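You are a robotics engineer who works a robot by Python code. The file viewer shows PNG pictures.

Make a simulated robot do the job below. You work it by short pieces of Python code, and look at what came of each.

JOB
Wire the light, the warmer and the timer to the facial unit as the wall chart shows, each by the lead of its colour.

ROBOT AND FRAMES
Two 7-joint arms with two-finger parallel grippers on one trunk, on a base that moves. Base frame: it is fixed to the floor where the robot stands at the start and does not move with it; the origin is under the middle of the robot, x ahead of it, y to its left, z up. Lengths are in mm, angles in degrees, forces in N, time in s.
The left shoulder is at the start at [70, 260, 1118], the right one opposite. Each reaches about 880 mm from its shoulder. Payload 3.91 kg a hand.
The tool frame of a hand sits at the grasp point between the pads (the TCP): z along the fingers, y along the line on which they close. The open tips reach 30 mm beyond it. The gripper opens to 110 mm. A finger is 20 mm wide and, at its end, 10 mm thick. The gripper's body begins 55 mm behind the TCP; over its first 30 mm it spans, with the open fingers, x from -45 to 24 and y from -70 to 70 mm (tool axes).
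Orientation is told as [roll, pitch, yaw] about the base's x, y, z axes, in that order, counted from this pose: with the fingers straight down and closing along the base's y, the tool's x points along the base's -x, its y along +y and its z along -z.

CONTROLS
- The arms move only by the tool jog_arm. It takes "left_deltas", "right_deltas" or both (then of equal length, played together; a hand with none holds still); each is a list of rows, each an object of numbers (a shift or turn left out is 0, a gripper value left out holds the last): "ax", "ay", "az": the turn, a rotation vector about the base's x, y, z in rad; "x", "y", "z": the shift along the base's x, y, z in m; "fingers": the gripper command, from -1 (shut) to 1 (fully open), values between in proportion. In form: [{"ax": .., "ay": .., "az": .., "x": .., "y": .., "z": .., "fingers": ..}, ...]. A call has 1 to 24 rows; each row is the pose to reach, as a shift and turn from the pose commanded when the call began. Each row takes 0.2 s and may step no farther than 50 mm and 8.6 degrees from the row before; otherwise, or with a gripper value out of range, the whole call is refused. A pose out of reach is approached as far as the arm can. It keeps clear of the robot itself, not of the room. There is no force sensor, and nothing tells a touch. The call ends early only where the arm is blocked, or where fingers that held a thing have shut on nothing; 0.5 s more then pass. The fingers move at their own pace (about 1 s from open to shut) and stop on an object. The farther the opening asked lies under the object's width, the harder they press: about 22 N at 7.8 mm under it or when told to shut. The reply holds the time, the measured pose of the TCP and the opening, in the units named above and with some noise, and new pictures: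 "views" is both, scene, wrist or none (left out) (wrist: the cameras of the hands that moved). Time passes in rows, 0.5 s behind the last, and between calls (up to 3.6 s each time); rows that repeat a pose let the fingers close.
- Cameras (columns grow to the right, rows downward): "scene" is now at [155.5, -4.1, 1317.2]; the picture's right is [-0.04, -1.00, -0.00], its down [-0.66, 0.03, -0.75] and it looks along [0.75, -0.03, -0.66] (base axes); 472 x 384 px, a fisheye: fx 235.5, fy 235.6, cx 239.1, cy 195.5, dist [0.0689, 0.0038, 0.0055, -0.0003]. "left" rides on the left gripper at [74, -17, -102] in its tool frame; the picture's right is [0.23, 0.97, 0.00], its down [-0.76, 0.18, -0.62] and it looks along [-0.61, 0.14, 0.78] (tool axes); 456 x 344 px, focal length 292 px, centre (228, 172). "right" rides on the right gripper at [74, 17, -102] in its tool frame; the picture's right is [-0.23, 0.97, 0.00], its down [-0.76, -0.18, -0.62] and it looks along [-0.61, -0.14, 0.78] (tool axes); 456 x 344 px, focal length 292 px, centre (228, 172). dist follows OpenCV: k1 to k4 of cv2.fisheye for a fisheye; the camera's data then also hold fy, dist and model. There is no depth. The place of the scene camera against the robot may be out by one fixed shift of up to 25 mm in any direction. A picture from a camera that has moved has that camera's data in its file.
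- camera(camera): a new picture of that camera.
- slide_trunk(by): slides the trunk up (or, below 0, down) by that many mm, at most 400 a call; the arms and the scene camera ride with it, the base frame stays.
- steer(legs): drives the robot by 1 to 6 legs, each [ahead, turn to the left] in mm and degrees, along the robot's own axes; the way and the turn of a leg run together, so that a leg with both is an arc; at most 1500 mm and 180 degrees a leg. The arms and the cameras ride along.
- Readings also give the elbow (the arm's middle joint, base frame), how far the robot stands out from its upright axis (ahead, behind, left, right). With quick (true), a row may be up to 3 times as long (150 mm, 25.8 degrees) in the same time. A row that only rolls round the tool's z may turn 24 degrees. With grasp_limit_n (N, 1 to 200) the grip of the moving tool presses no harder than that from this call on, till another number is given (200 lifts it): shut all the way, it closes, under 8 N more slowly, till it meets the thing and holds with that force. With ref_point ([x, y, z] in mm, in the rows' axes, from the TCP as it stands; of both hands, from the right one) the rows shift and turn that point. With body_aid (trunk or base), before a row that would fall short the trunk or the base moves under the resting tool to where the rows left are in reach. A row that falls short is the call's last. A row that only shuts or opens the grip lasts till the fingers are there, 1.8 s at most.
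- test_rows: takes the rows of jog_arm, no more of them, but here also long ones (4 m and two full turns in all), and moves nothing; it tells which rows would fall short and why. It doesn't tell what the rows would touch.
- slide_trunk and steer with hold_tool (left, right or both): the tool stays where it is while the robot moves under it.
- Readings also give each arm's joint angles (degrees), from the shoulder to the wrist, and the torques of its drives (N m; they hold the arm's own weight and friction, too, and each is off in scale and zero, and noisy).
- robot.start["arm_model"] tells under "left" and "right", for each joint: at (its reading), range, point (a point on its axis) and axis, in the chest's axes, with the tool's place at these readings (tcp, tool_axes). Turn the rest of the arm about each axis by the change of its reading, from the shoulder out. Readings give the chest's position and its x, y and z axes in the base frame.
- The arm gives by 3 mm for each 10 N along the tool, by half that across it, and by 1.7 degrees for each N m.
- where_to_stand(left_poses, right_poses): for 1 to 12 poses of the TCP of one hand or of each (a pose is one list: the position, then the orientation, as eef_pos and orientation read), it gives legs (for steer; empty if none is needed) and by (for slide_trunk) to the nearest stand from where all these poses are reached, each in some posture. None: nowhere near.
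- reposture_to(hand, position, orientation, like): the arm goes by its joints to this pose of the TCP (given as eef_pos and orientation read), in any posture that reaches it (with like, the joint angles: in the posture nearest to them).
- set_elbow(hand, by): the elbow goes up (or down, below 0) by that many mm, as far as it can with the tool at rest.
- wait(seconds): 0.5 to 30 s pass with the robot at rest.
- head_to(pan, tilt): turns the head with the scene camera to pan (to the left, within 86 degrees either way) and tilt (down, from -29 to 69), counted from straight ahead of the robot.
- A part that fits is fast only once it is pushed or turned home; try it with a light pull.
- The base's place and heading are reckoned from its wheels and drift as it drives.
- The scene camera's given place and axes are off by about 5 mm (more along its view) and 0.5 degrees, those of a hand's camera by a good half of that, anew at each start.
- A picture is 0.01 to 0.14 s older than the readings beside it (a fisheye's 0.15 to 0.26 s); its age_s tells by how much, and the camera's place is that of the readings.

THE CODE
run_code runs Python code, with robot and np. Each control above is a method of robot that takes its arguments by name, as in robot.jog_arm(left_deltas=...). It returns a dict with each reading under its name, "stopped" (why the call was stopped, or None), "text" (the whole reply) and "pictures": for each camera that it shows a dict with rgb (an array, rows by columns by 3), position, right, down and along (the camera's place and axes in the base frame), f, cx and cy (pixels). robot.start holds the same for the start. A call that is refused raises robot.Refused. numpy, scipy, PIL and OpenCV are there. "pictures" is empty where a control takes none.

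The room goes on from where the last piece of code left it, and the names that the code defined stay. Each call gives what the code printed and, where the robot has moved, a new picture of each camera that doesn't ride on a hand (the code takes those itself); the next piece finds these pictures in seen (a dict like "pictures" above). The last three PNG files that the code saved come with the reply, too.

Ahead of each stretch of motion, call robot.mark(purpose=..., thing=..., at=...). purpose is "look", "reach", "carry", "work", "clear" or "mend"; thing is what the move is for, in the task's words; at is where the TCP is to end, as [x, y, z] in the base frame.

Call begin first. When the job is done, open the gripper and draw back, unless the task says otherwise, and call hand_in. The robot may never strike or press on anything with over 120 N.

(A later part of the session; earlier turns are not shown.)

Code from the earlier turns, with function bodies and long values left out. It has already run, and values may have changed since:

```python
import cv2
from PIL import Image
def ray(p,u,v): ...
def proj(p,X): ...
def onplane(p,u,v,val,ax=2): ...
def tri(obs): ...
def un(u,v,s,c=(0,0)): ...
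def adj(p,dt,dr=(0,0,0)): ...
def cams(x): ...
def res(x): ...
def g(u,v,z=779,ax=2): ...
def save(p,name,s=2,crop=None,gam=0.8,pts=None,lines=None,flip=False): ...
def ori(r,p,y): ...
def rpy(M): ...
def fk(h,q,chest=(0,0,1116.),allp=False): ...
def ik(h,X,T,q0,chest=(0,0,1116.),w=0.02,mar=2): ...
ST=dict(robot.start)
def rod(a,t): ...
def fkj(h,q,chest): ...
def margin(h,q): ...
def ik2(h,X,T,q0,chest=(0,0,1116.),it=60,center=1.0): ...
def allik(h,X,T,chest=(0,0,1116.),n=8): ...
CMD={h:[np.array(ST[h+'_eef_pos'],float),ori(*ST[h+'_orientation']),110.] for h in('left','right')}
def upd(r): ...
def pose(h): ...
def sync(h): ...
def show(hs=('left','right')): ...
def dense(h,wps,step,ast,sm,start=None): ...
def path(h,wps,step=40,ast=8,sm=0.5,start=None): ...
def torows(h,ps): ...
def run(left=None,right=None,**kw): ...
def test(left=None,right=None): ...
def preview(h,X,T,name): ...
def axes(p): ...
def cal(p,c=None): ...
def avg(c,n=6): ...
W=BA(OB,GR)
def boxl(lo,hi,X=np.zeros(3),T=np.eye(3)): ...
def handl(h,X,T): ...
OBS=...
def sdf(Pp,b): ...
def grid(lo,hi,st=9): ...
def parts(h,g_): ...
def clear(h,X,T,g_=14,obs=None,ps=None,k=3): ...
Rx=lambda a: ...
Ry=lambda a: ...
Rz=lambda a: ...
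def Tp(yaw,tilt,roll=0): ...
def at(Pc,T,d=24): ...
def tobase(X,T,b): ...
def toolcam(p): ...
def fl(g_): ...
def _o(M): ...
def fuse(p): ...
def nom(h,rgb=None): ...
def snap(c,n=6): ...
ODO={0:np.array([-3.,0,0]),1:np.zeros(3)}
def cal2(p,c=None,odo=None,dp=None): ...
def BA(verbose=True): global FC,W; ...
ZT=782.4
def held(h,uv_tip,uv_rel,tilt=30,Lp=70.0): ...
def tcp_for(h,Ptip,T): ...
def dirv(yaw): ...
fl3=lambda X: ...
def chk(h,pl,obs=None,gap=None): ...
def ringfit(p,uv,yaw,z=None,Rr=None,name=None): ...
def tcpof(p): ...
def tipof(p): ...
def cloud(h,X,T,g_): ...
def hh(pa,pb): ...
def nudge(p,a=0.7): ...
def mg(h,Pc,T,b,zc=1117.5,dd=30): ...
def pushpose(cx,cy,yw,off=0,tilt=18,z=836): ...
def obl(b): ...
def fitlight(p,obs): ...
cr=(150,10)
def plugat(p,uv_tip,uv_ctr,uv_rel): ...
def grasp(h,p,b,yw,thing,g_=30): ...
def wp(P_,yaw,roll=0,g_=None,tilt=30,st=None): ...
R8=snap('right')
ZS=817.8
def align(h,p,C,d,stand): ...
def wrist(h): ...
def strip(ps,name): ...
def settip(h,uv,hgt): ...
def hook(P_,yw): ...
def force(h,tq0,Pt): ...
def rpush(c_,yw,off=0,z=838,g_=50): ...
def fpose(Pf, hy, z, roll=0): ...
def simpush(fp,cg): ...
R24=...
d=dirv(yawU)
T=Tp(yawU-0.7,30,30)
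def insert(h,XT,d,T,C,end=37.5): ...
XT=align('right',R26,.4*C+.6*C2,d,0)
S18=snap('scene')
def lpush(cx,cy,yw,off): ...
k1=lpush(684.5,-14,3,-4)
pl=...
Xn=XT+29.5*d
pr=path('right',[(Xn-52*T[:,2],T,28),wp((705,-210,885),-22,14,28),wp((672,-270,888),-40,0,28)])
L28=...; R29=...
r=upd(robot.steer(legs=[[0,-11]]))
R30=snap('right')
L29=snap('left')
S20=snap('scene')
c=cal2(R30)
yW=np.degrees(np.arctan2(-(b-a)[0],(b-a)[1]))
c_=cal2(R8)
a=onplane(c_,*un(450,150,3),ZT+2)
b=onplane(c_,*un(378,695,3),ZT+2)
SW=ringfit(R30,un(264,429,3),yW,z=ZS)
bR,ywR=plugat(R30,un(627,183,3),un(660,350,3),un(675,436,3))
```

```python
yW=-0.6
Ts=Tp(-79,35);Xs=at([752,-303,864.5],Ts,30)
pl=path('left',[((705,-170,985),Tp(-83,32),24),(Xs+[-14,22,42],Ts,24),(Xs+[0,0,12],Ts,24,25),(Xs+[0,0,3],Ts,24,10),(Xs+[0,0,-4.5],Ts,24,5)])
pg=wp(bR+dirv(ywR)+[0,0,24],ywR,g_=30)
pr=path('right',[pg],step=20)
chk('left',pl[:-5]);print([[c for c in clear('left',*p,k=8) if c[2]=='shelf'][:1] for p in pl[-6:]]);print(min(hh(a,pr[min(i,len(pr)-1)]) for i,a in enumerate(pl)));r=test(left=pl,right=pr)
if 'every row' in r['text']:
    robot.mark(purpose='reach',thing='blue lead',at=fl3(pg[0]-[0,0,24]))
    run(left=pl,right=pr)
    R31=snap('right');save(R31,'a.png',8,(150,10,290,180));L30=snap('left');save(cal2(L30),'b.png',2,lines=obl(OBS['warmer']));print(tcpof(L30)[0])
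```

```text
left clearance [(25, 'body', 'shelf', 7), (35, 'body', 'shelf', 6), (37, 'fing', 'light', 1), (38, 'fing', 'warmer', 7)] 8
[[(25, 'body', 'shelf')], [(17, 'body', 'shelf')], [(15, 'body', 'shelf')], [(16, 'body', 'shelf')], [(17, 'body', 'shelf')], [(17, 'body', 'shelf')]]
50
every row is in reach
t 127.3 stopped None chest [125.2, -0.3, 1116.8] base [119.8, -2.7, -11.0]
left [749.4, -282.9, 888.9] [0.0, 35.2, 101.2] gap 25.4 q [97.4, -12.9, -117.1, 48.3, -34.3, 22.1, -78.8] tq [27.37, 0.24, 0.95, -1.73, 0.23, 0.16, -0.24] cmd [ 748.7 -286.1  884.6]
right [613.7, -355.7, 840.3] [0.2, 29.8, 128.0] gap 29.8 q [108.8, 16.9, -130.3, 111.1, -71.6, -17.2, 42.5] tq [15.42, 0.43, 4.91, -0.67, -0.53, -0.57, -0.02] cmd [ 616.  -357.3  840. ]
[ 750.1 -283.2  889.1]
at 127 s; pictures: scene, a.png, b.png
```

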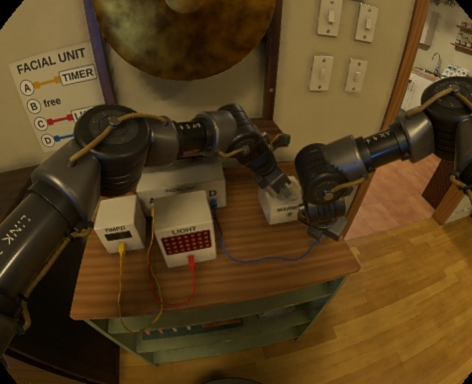

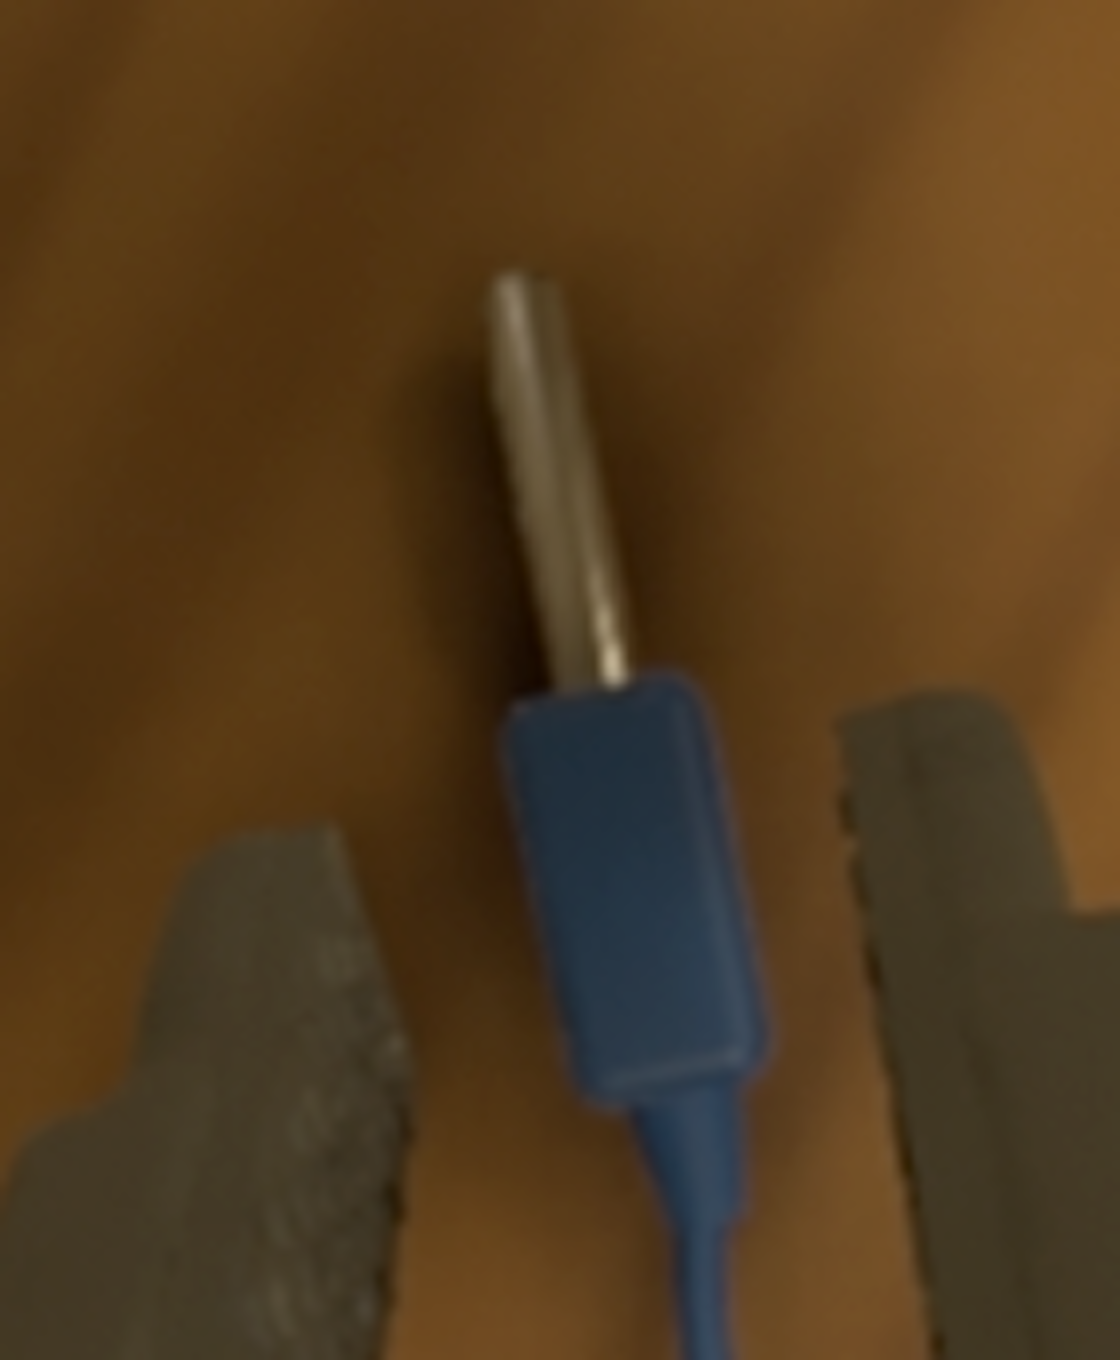

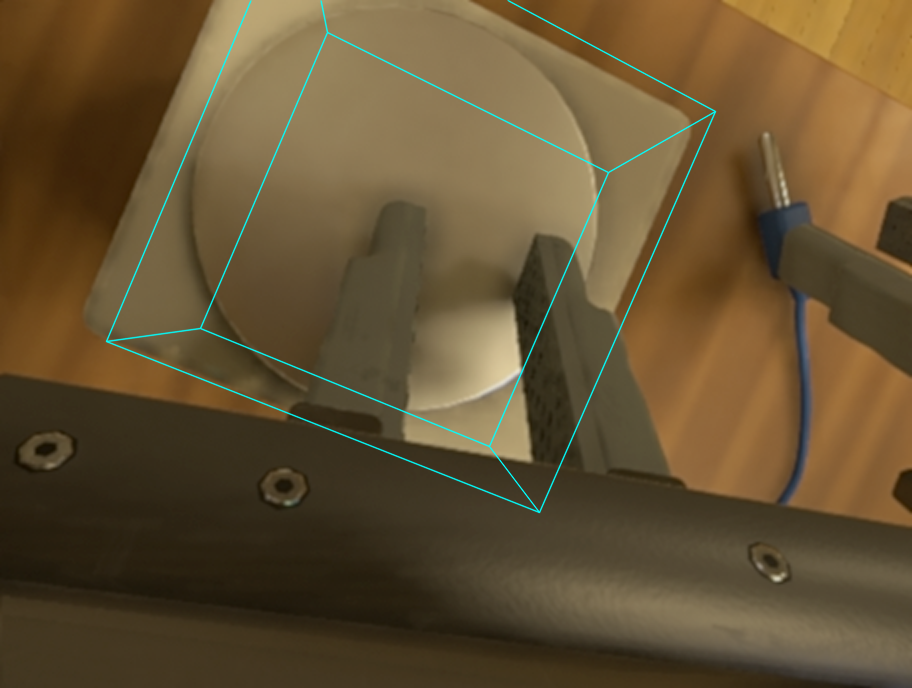

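```python
b,yw=plugat(R31,un(521,268,8,cr),un(637,890,8,cr),un(706,1222,8,cr))
R32=grasp('right',R31,b,yw,'blue lead');save(R32,'a.png',8,(150,10,290,180))
d=dirv(yW);T=Tp(yW-0.7,30,14)
X=tcp_for('right',SW-7*d,T)
pr=path('right',[wp((624,-362,815),-45),(X-12*d+[0,-4,4],T,0,25),(X,T,0,12)])
chk('right',pr);print(min(hh(CMD['left'],p) for p in pr),hh(CMD['left'],(X+40*d,T,0)));r=test(right=pr)
if 'every row' in r['text'] and 12<ST['right_finger_gap']<15.5:
    robot.mark(purpose='carry',thing='blue lead',at=fl3(X))
    run(right=pr);R33=snap('right');save(cal2(R33),'b.png',10,(150,0,270,110),pts=[SW,tipof(R33)])
    C=ringfit(R33,proj(cal2(R33),SW),yW,z=ZS);C2=ringfit(R33,proj(cal2(R33),C),yW,Rr=10.82);print(tipof(R33))
```

```text
plug [ 625.  -368.9  790. ] yaw -52.3 len 70.0 tip 44.6
offset [-1.4  0.3  0.6] [0.  0.1 0.1]
t 128.9 stopped None chest [125.2, -0.3, 1117.3] base [119.8, -2.7, -11.0]
right [617.6, -357.5, 816.7] [0.1, 29.9, 127.9] gap 13.9 q [106.1, 15.9, -132.0, 108.8, -69.6, -19.3, 42.0] tq [16.36, -0.04, 4.84, -0.86, -0.56, -0.51, 0.03] cmd [ 616.5 -357.8  816. ]
right clearance [(41, 'fing', 'warmer', 9), (43, 'fing', 'warmer', 8), (50, 'fing', 'warmer', 7), (53, 'fing', 'warmer', 6)] 10
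50 16
every row is in reach
t 131.3 stopped None chest [125.5, -1.3, 1115.8] base [119.8, -2.7, -11.0]
right [643.1, -306.4, 843.4] [-16.3, 29.1, 170.6] gap 13.9 q [102.4, 39.4, -120.5, 113.9, -38.9, -20.2, -29.1] tq [15.19, -0.93, 7.24, -0.12, 0.64, -0.37, 0.01] cmd [ 641.5 -306.7  843.5]
ring [ 706.5 -303.7  817.8] R 10.93 n 90 med res 0.10 px [210.7  22.8]
ring [ 705.9 -304.2  819.2] R 10.82 n 90 med res 0.10 px [210.7  22.8]
[ 701.5 -303.1  817.7]
at 131 s; pictures: scene, a.png, b.png
```

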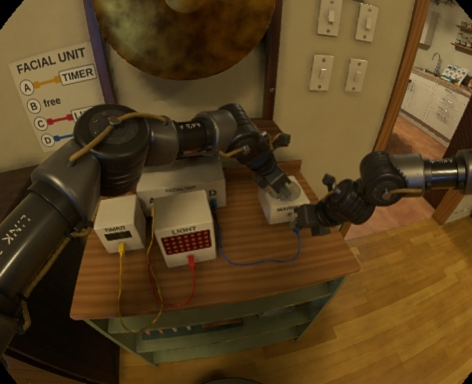

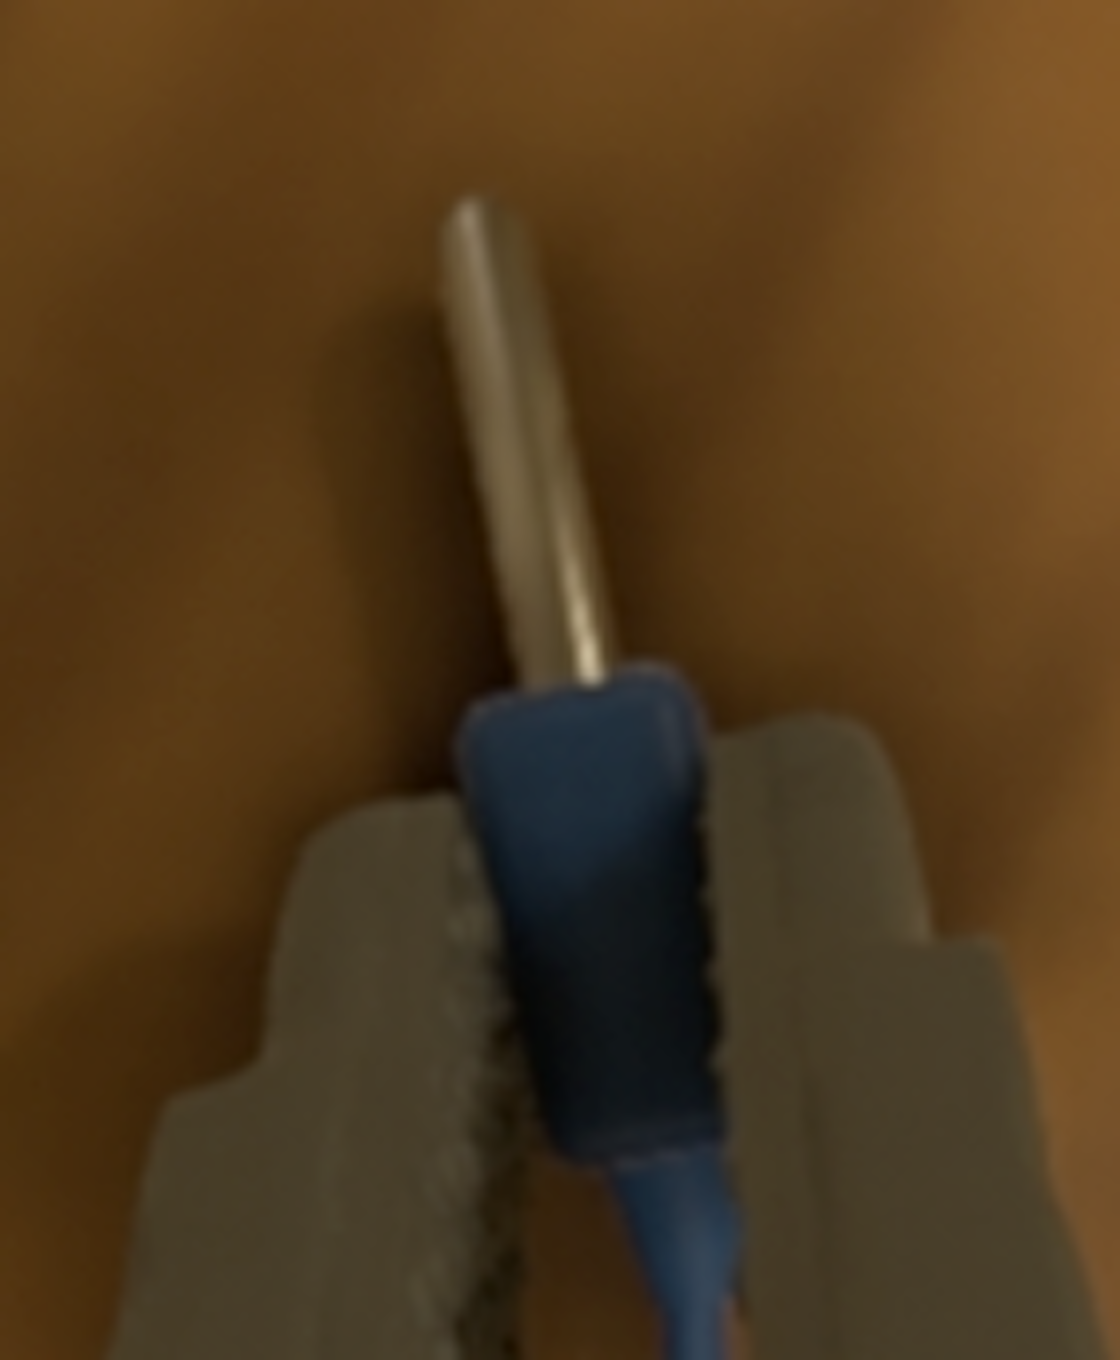

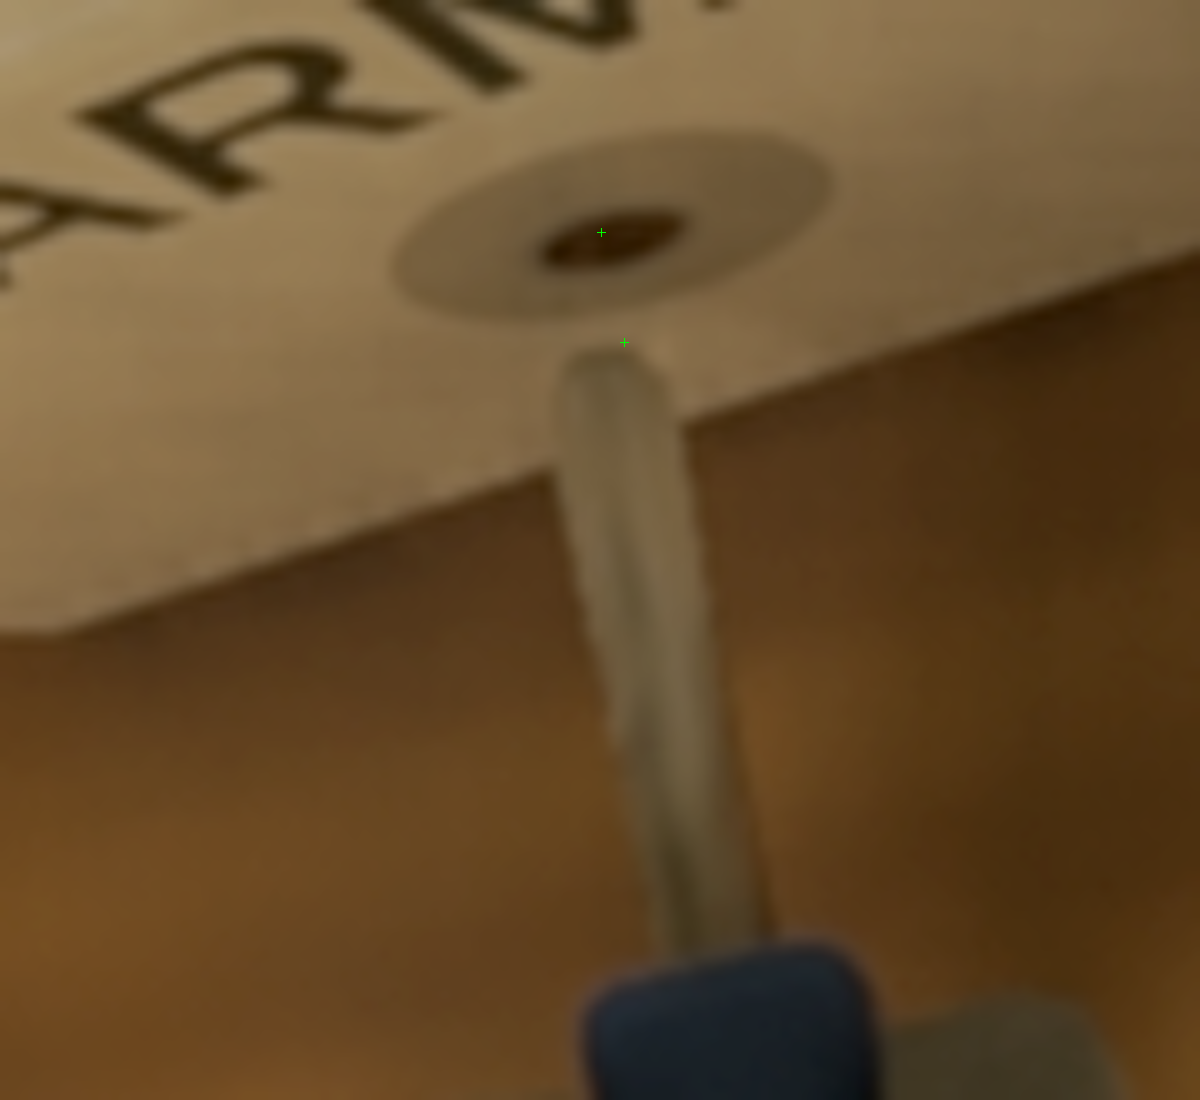

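```python
held('right',un(481,195,8,cr),un(699,1305,8,cr))
settip('right',un(603,345,10,(150,0)),0.2)
XT=align('right',R33,.5*C+.5*C2,d,0)
robot.mark(purpose='work',thing='blue lead into the warmer',at=fl3(XT+29*d))
R34,tq0=insert('right',XT,d,T,C,38);save(cal2(R34),'a.png',8,(140,20,290,170),pts=[C]);print(tipof(R34),(tipof(R34)-C)@d)
L31=snap('left');save(L31,'b.png',2)
```

```text
tip [37.5  0.4 51.2] rel [-23.1   0.3  16.2] height over finger tip centre 0.3, ahead 43.1
TIP [37.4  0.4 51.4]
err [ 4.7 -1.8  0.2]
t 132.5 stopped None chest [125.4, -1.3, 1115.4] base [119.8, -2.7, -11.0]
right [657.4, -309.6, 842.9] [-16.3, 29.1, 170.6] gap 13.9 q [102.8, 38.1, -121.6, 110.9, -37.5, -18.2, -29.9] tq [14.31, -0.89, 7.61, -0.67, 0.68, -0.3, -0.03] cmd [ 656.2 -308.6  843.7]
force [ 1.2  0.5 -1.4]
t 133.9 stopped None chest [123.1, -0.7, 1116.1] base [119.8, -2.7, -11.1]
right [677.4, -309.1, 843.3] [-15.8, 28.4, 170.9] gap 13.9 q [102.2, 36.0, -120.7, 105.5, -37.9, -14.5, -31.3] tq [17.21, -1.09, 9.38, -3.34, 2.03, -2.4, -0.02] cmd [ 684.2 -308.9  843.7]
force [12.4 -0.1 -1.7]
[ 736.4 -304.4  818.4] 29.935485164612743
at 134 s; pictures: scene, a.png, b.png
```

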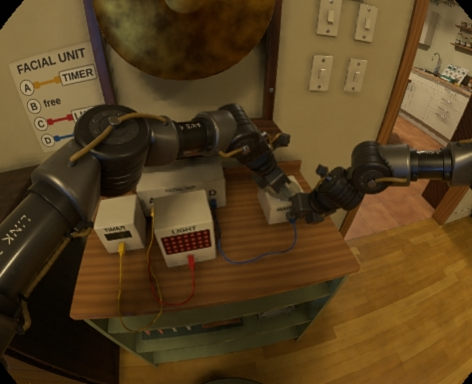

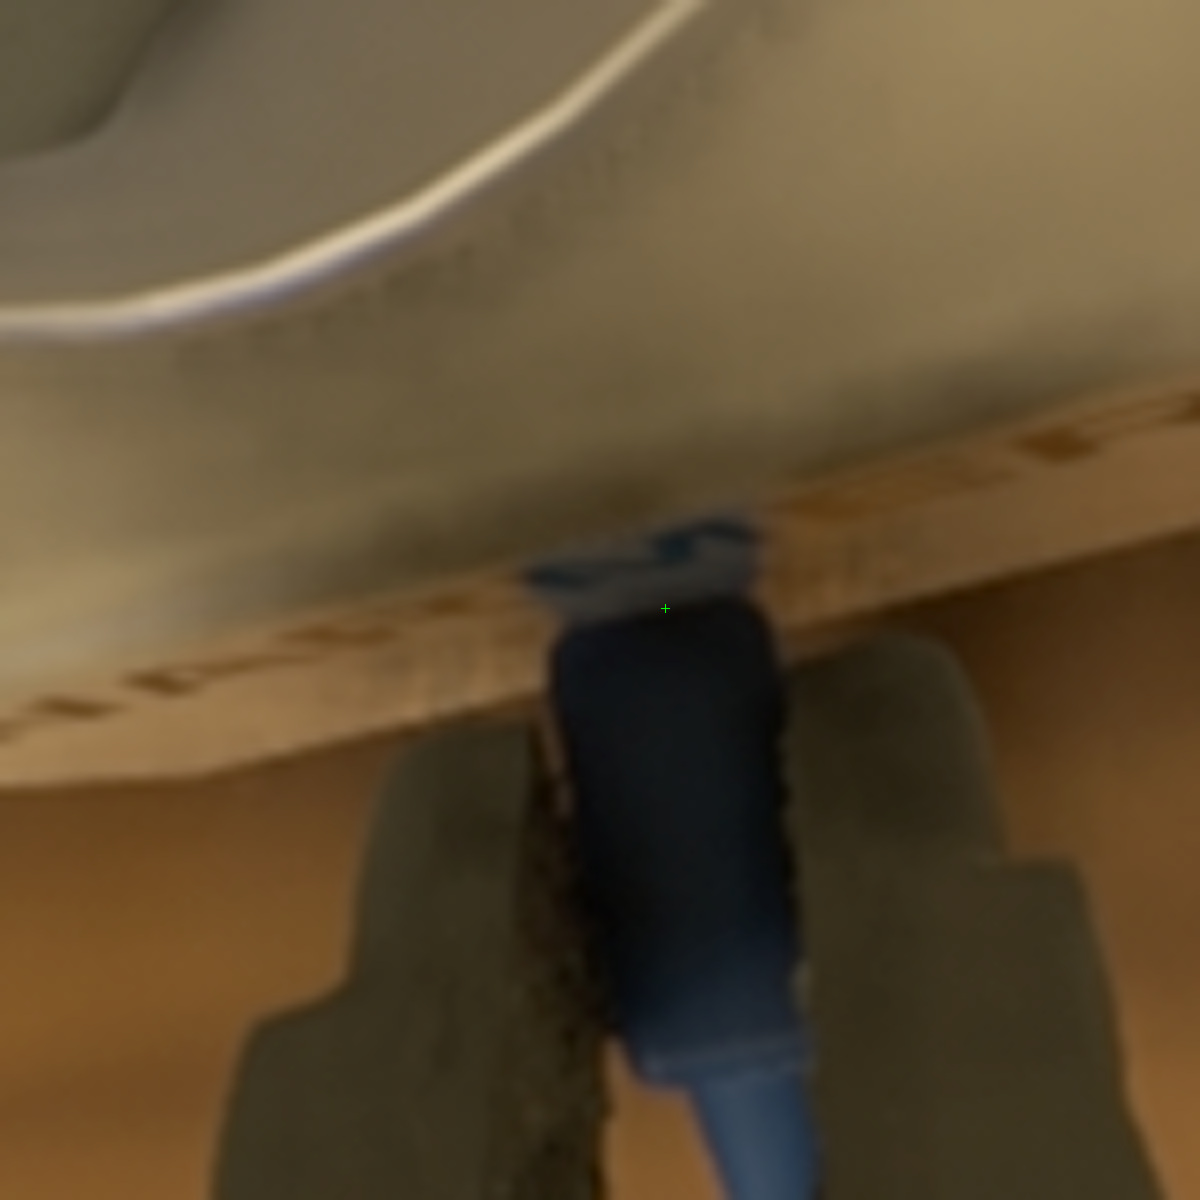

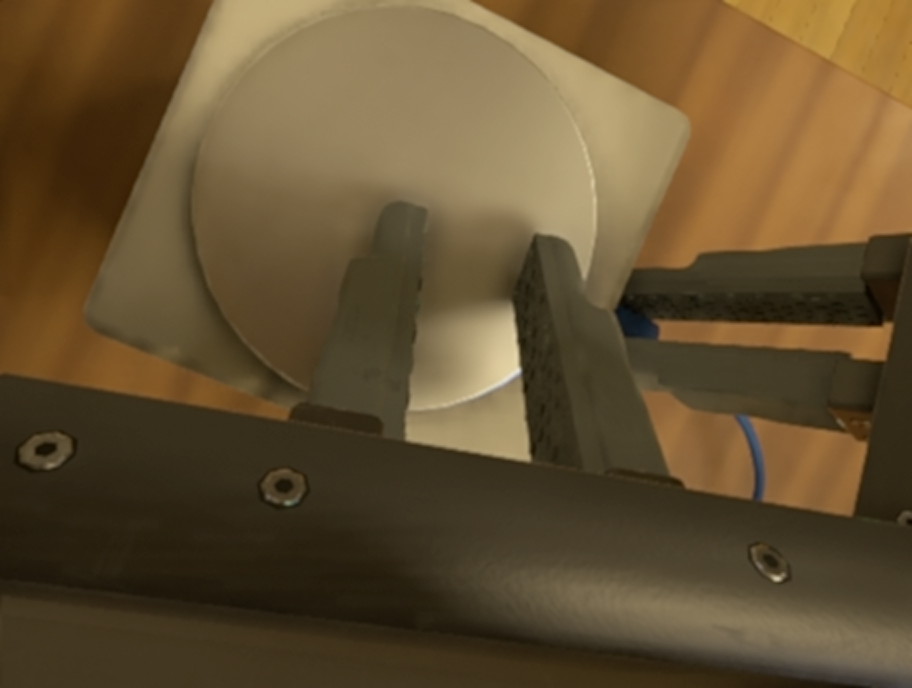

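```python
run(right=[(XT+s_*d,T,0) for s_ in(32,27.3)]);F=force('right',tq0,C)[0];print(F)
R35=snap('right');dep=(tipof(R35)-C)@d;print(dep);strip([R34,R35],'a.png')
Xn=XT+29.8*d;pa=[(Xn,T,0),(Xn,T,32)]
pr=path('right',[(Xn-55*T[:,2],T,45),((550,-345,985),Tp(5,32,6),110)],start=pa[-1])
X0,T0,_=CMD['left']
pl=path('left',[(X0+[-6,14,28],T0,24,20),((695,-170,1000),Tp(-68,32),60),((590,70,1035),Tp(-25,32),110)],step=44)
chk('left',pl[2:]);chk('right',pr[1:]);print([hh(a,pr[min(i,len(pr)-1)]) for i,a in enumerate(pl)]);r=test(left=pl,right=pr)
if 'every row' in r['text'] and F[0]<-3 and dep>28.3:
    robot.mark(purpose='clear',thing='blue lead',at=[550,-345,985]);run(right=pa);run(left=pl,right=pr)
    L32=snap('left');R36=snap('right');S21=snap('scene')
    Image.fromarray(cv2.resize(np.hstack([L32['rgb'][:230],R36['rgb'][:230]]),None,fx=2,fy=2,interpolation=cv2.INTER_CUBIC)).save('b.png');save(S21,'c.png',5,(50,100,370,340))
```

```text
t 134.6 stopped None chest [125.1, 0.7, 1116.4] base [120.0, -2.7, -11.0]
right [677.7, -308.8, 843.0] [-16.1, 29.3, 170.6] gap 13.9 q [102.1, 36.6, -120.7, 106.7, -37.5, -16.2, -31.1] tq [13.28, -1.15, 6.5, 1.73, 0.53, 1.29, -0.08] cmd [ 673.5 -308.8  843.7]
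[-6.5  2.9  0.3]
30.083980565870977
left clearance [(26, 'body', 'shelf', 0), (35, 'fing', 'warmer', 0), (42, 'body', 'shelf', 1), (52, 'fing', 'light', 5)] 11
right clearance [(27, 'fing', 'warmer', 0), (53, 'fing', 'warmer', 1), (87, 'body', 'warmer', 0), (89, 'fing', 'warmer', 2)] 6
[23, 36, 58, 76, 97, 117, 134, 156, 184, 213, 244, 270, 277]
every row is in reach
t 135.2 stopped None chest [125.1, -0.8, 1116.3] base [119.8, -2.7, -11.0]
right [675.2, -308.1, 842.0] [-16.1, 28.9, 170.5] gap 32.0 q [102.0, 36.4, -120.6, 106.6, -37.8, -15.9, -30.8] tq [16.12, -0.67, 7.19, -0.73, 0.69, -0.21, 0.02] cmd [ 676.  -308.8  843.7]
t 138.7 stopped None chest [125.3, -1.0, 1117.1] base [119.8, -2.7, -11.0]
left [591.7, 68.4, 1035.8] [-0.1, 32.1, 154.9] gap 110.0 q [133.9, 27.2, -107.5, 142.2, -67.4, -5.0, 10.8] tq [19.37, -2.67, 2.28, -3.25, 0.01, -0.37, -0.17] cmd [ 590.   70. 1035.]
right [550.3, -345.6, 983.4] [-7.2, 32.0, -178.8] gap 110.2 q [128.3, 50.1, -120.1, 135.8, -55.5, -10.5, -21.7] tq [10.78, -4.04, 6.07, -1.43, 0.47, -0.67, 0.02] cmd [ 550. -345.  985.]
at 139 s; pictures: scene, a.png, b.png, c.png
```

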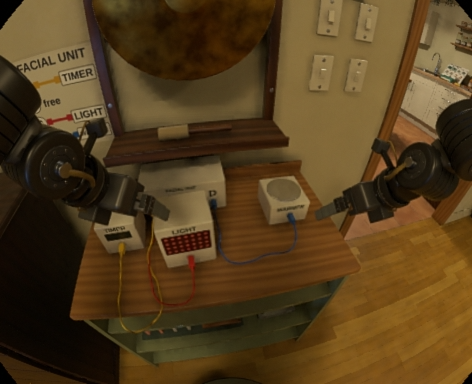

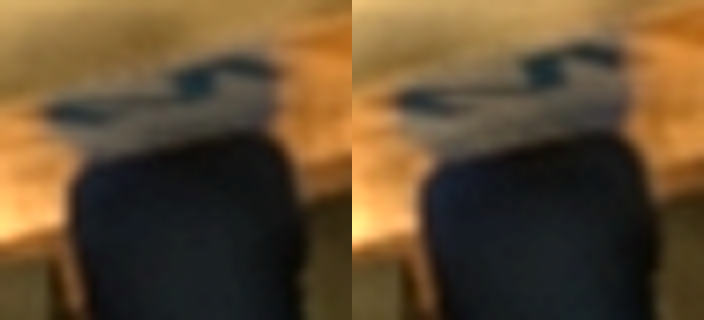

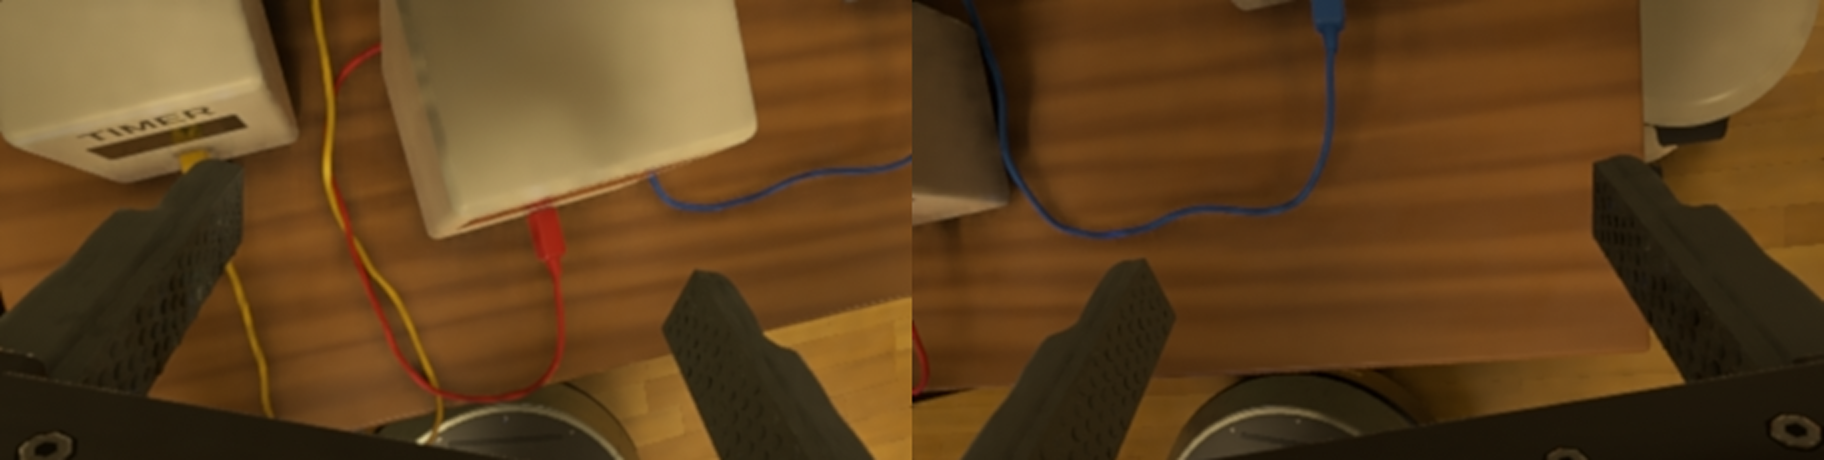

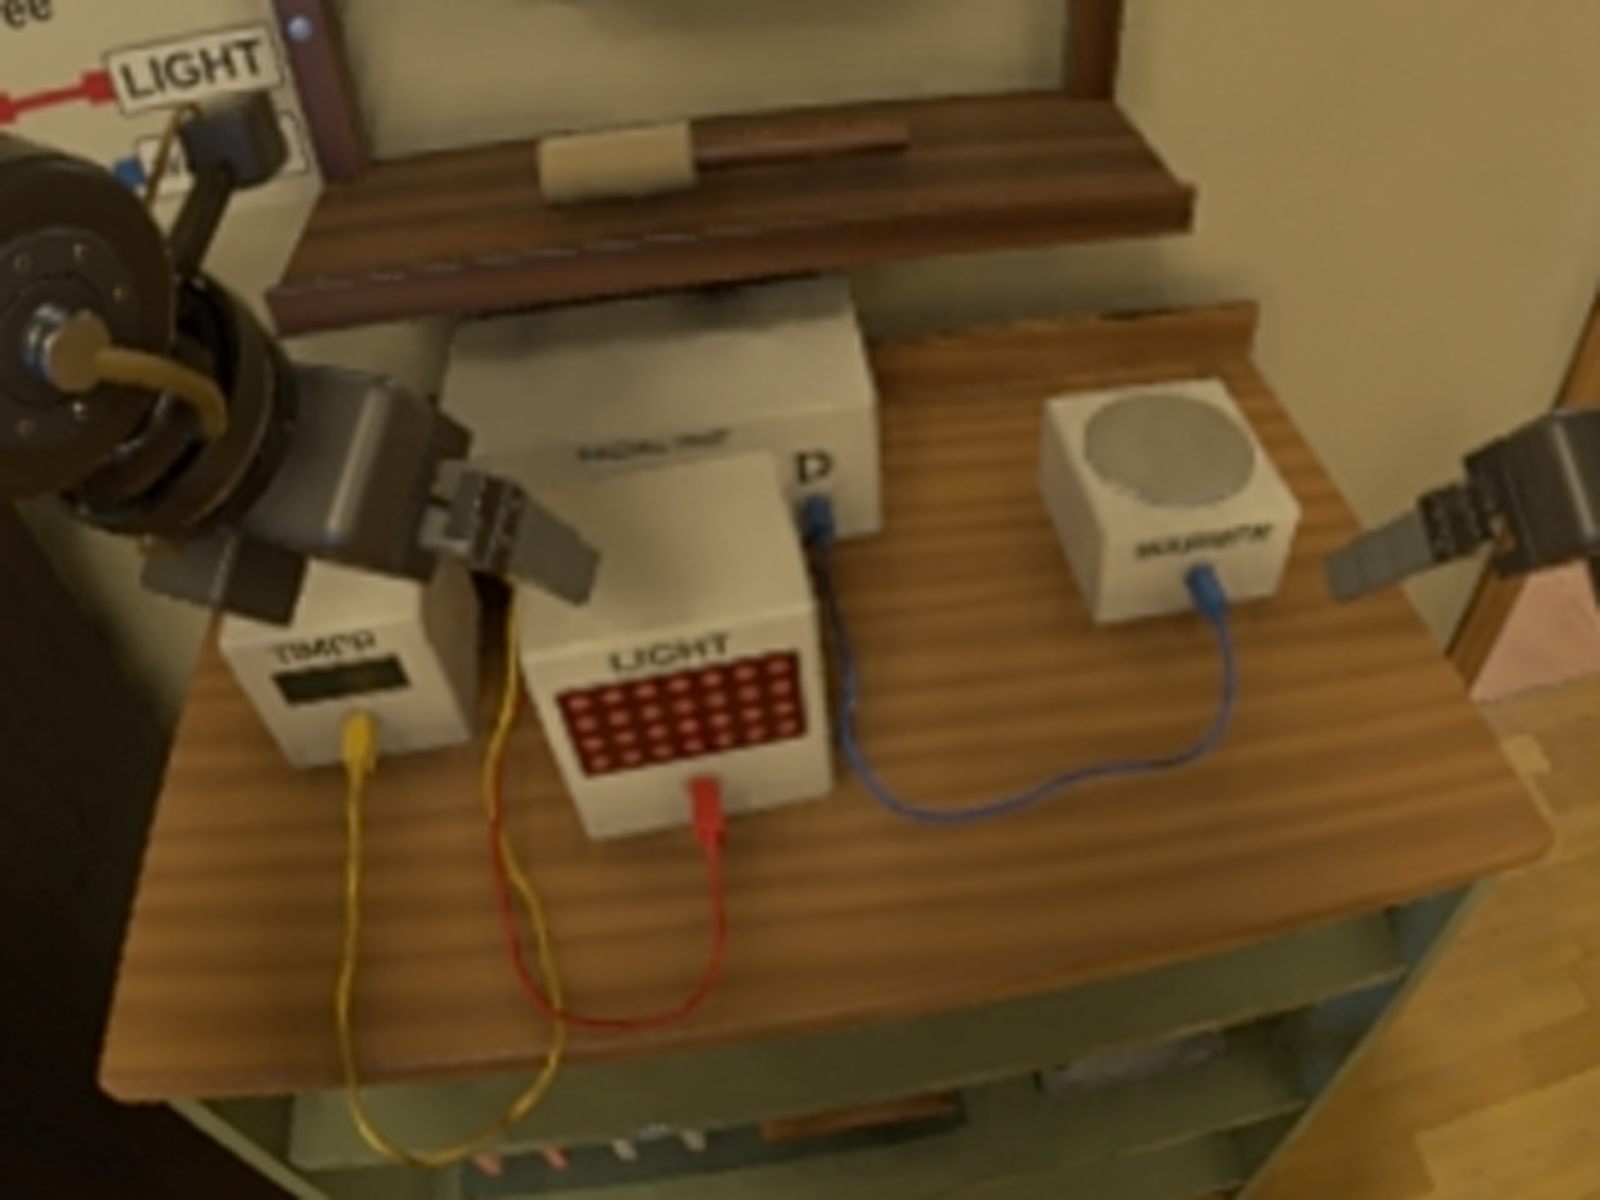

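```python
def tile(p,u,v,r=26):
    im=np.pad(p['rgb'],((r,r),(r,r),(0,0)))[v:v+2*r,u:u+2*r].astype(float);im=(255*np.clip(im/np.percentile(im,99.5),0,1)**.8).astype(np.uint8)
    return cv2.resize(im,(468,468),interpolation=cv2.INTER_CUBIC)
Image.fromarray(np.vstack([np.hstack([tile(L32,98,80),tile(L32,272,110),tile(S21,291,217,14)]),np.hstack([tile(L28,86,78),tile(L29,92,96),tile(L29,98,30)])])).save('a.png')
print(clear('left',*pose('left'),110,k=2),clear('right',*pose('right'),110,k=2))
c=cal2(L32);a=onplane(c,*un(456,222,2),926);b=onplane(c,*un(756,135,2),926);yw=np.degrees(np.arctan2(-(a-b)[0],(a-b)[1]));ctr=(a+b)/2+54*dirv(yw);print('light',ctr,yw,np.linalg.norm(ctr[:2]-[718.4+.5,-22+3]))
```

```text
[(91, 'fing', 'light'), (134, 'fing', 'timer')] [(164, 'fing', 'table'), (164, 'fing', 'warmer')]
light [676.8  -7.9 926. ] 3.1605444895679233 43.55682973403786
at 139 s; pictures: a.png
```

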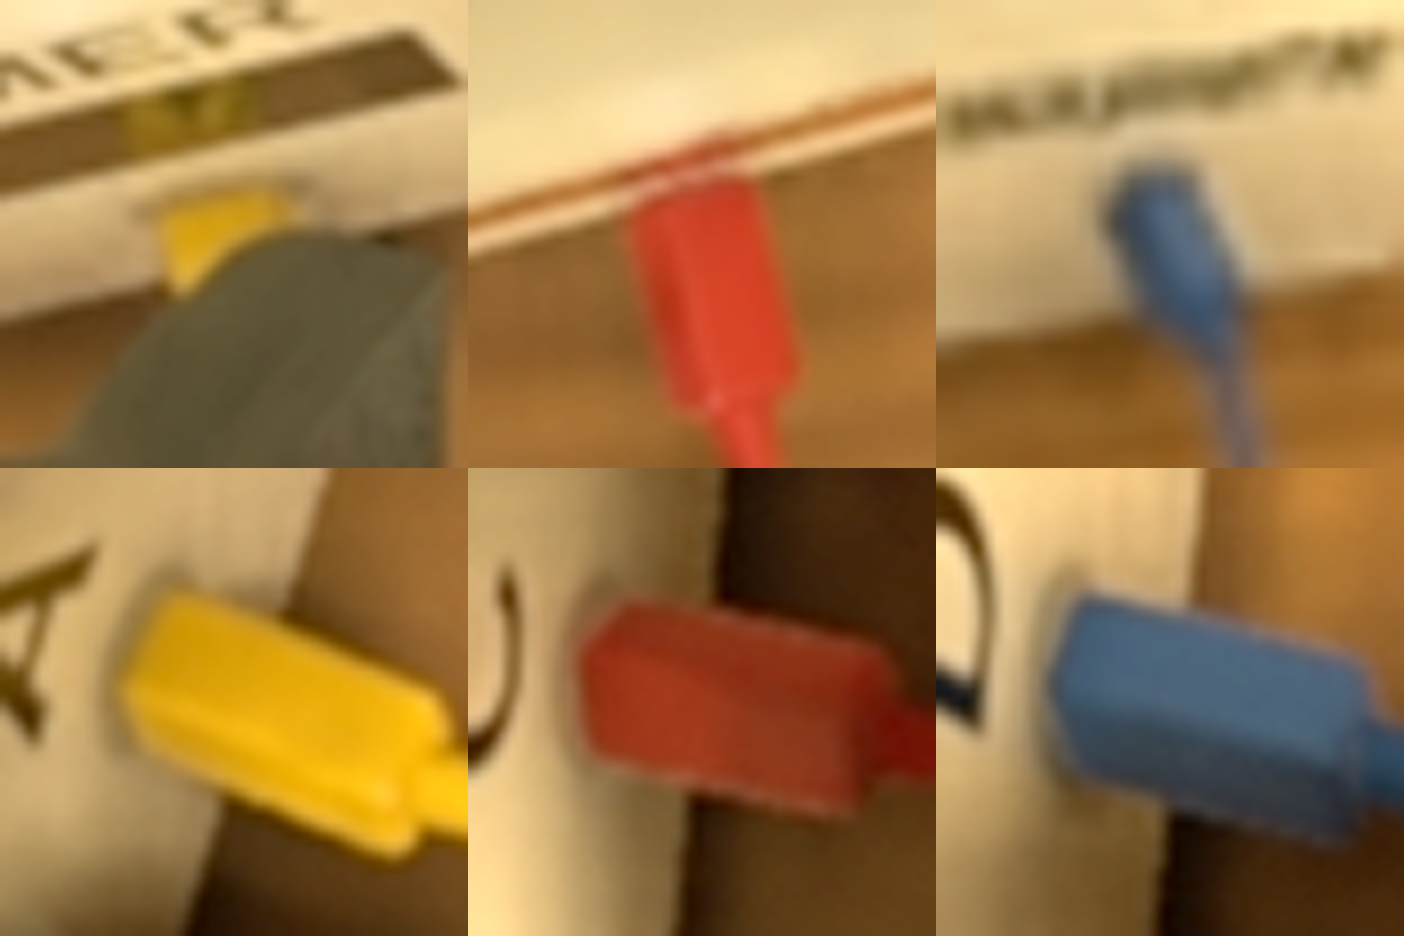

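Request:
hand_in()

```text
Handed in.
```

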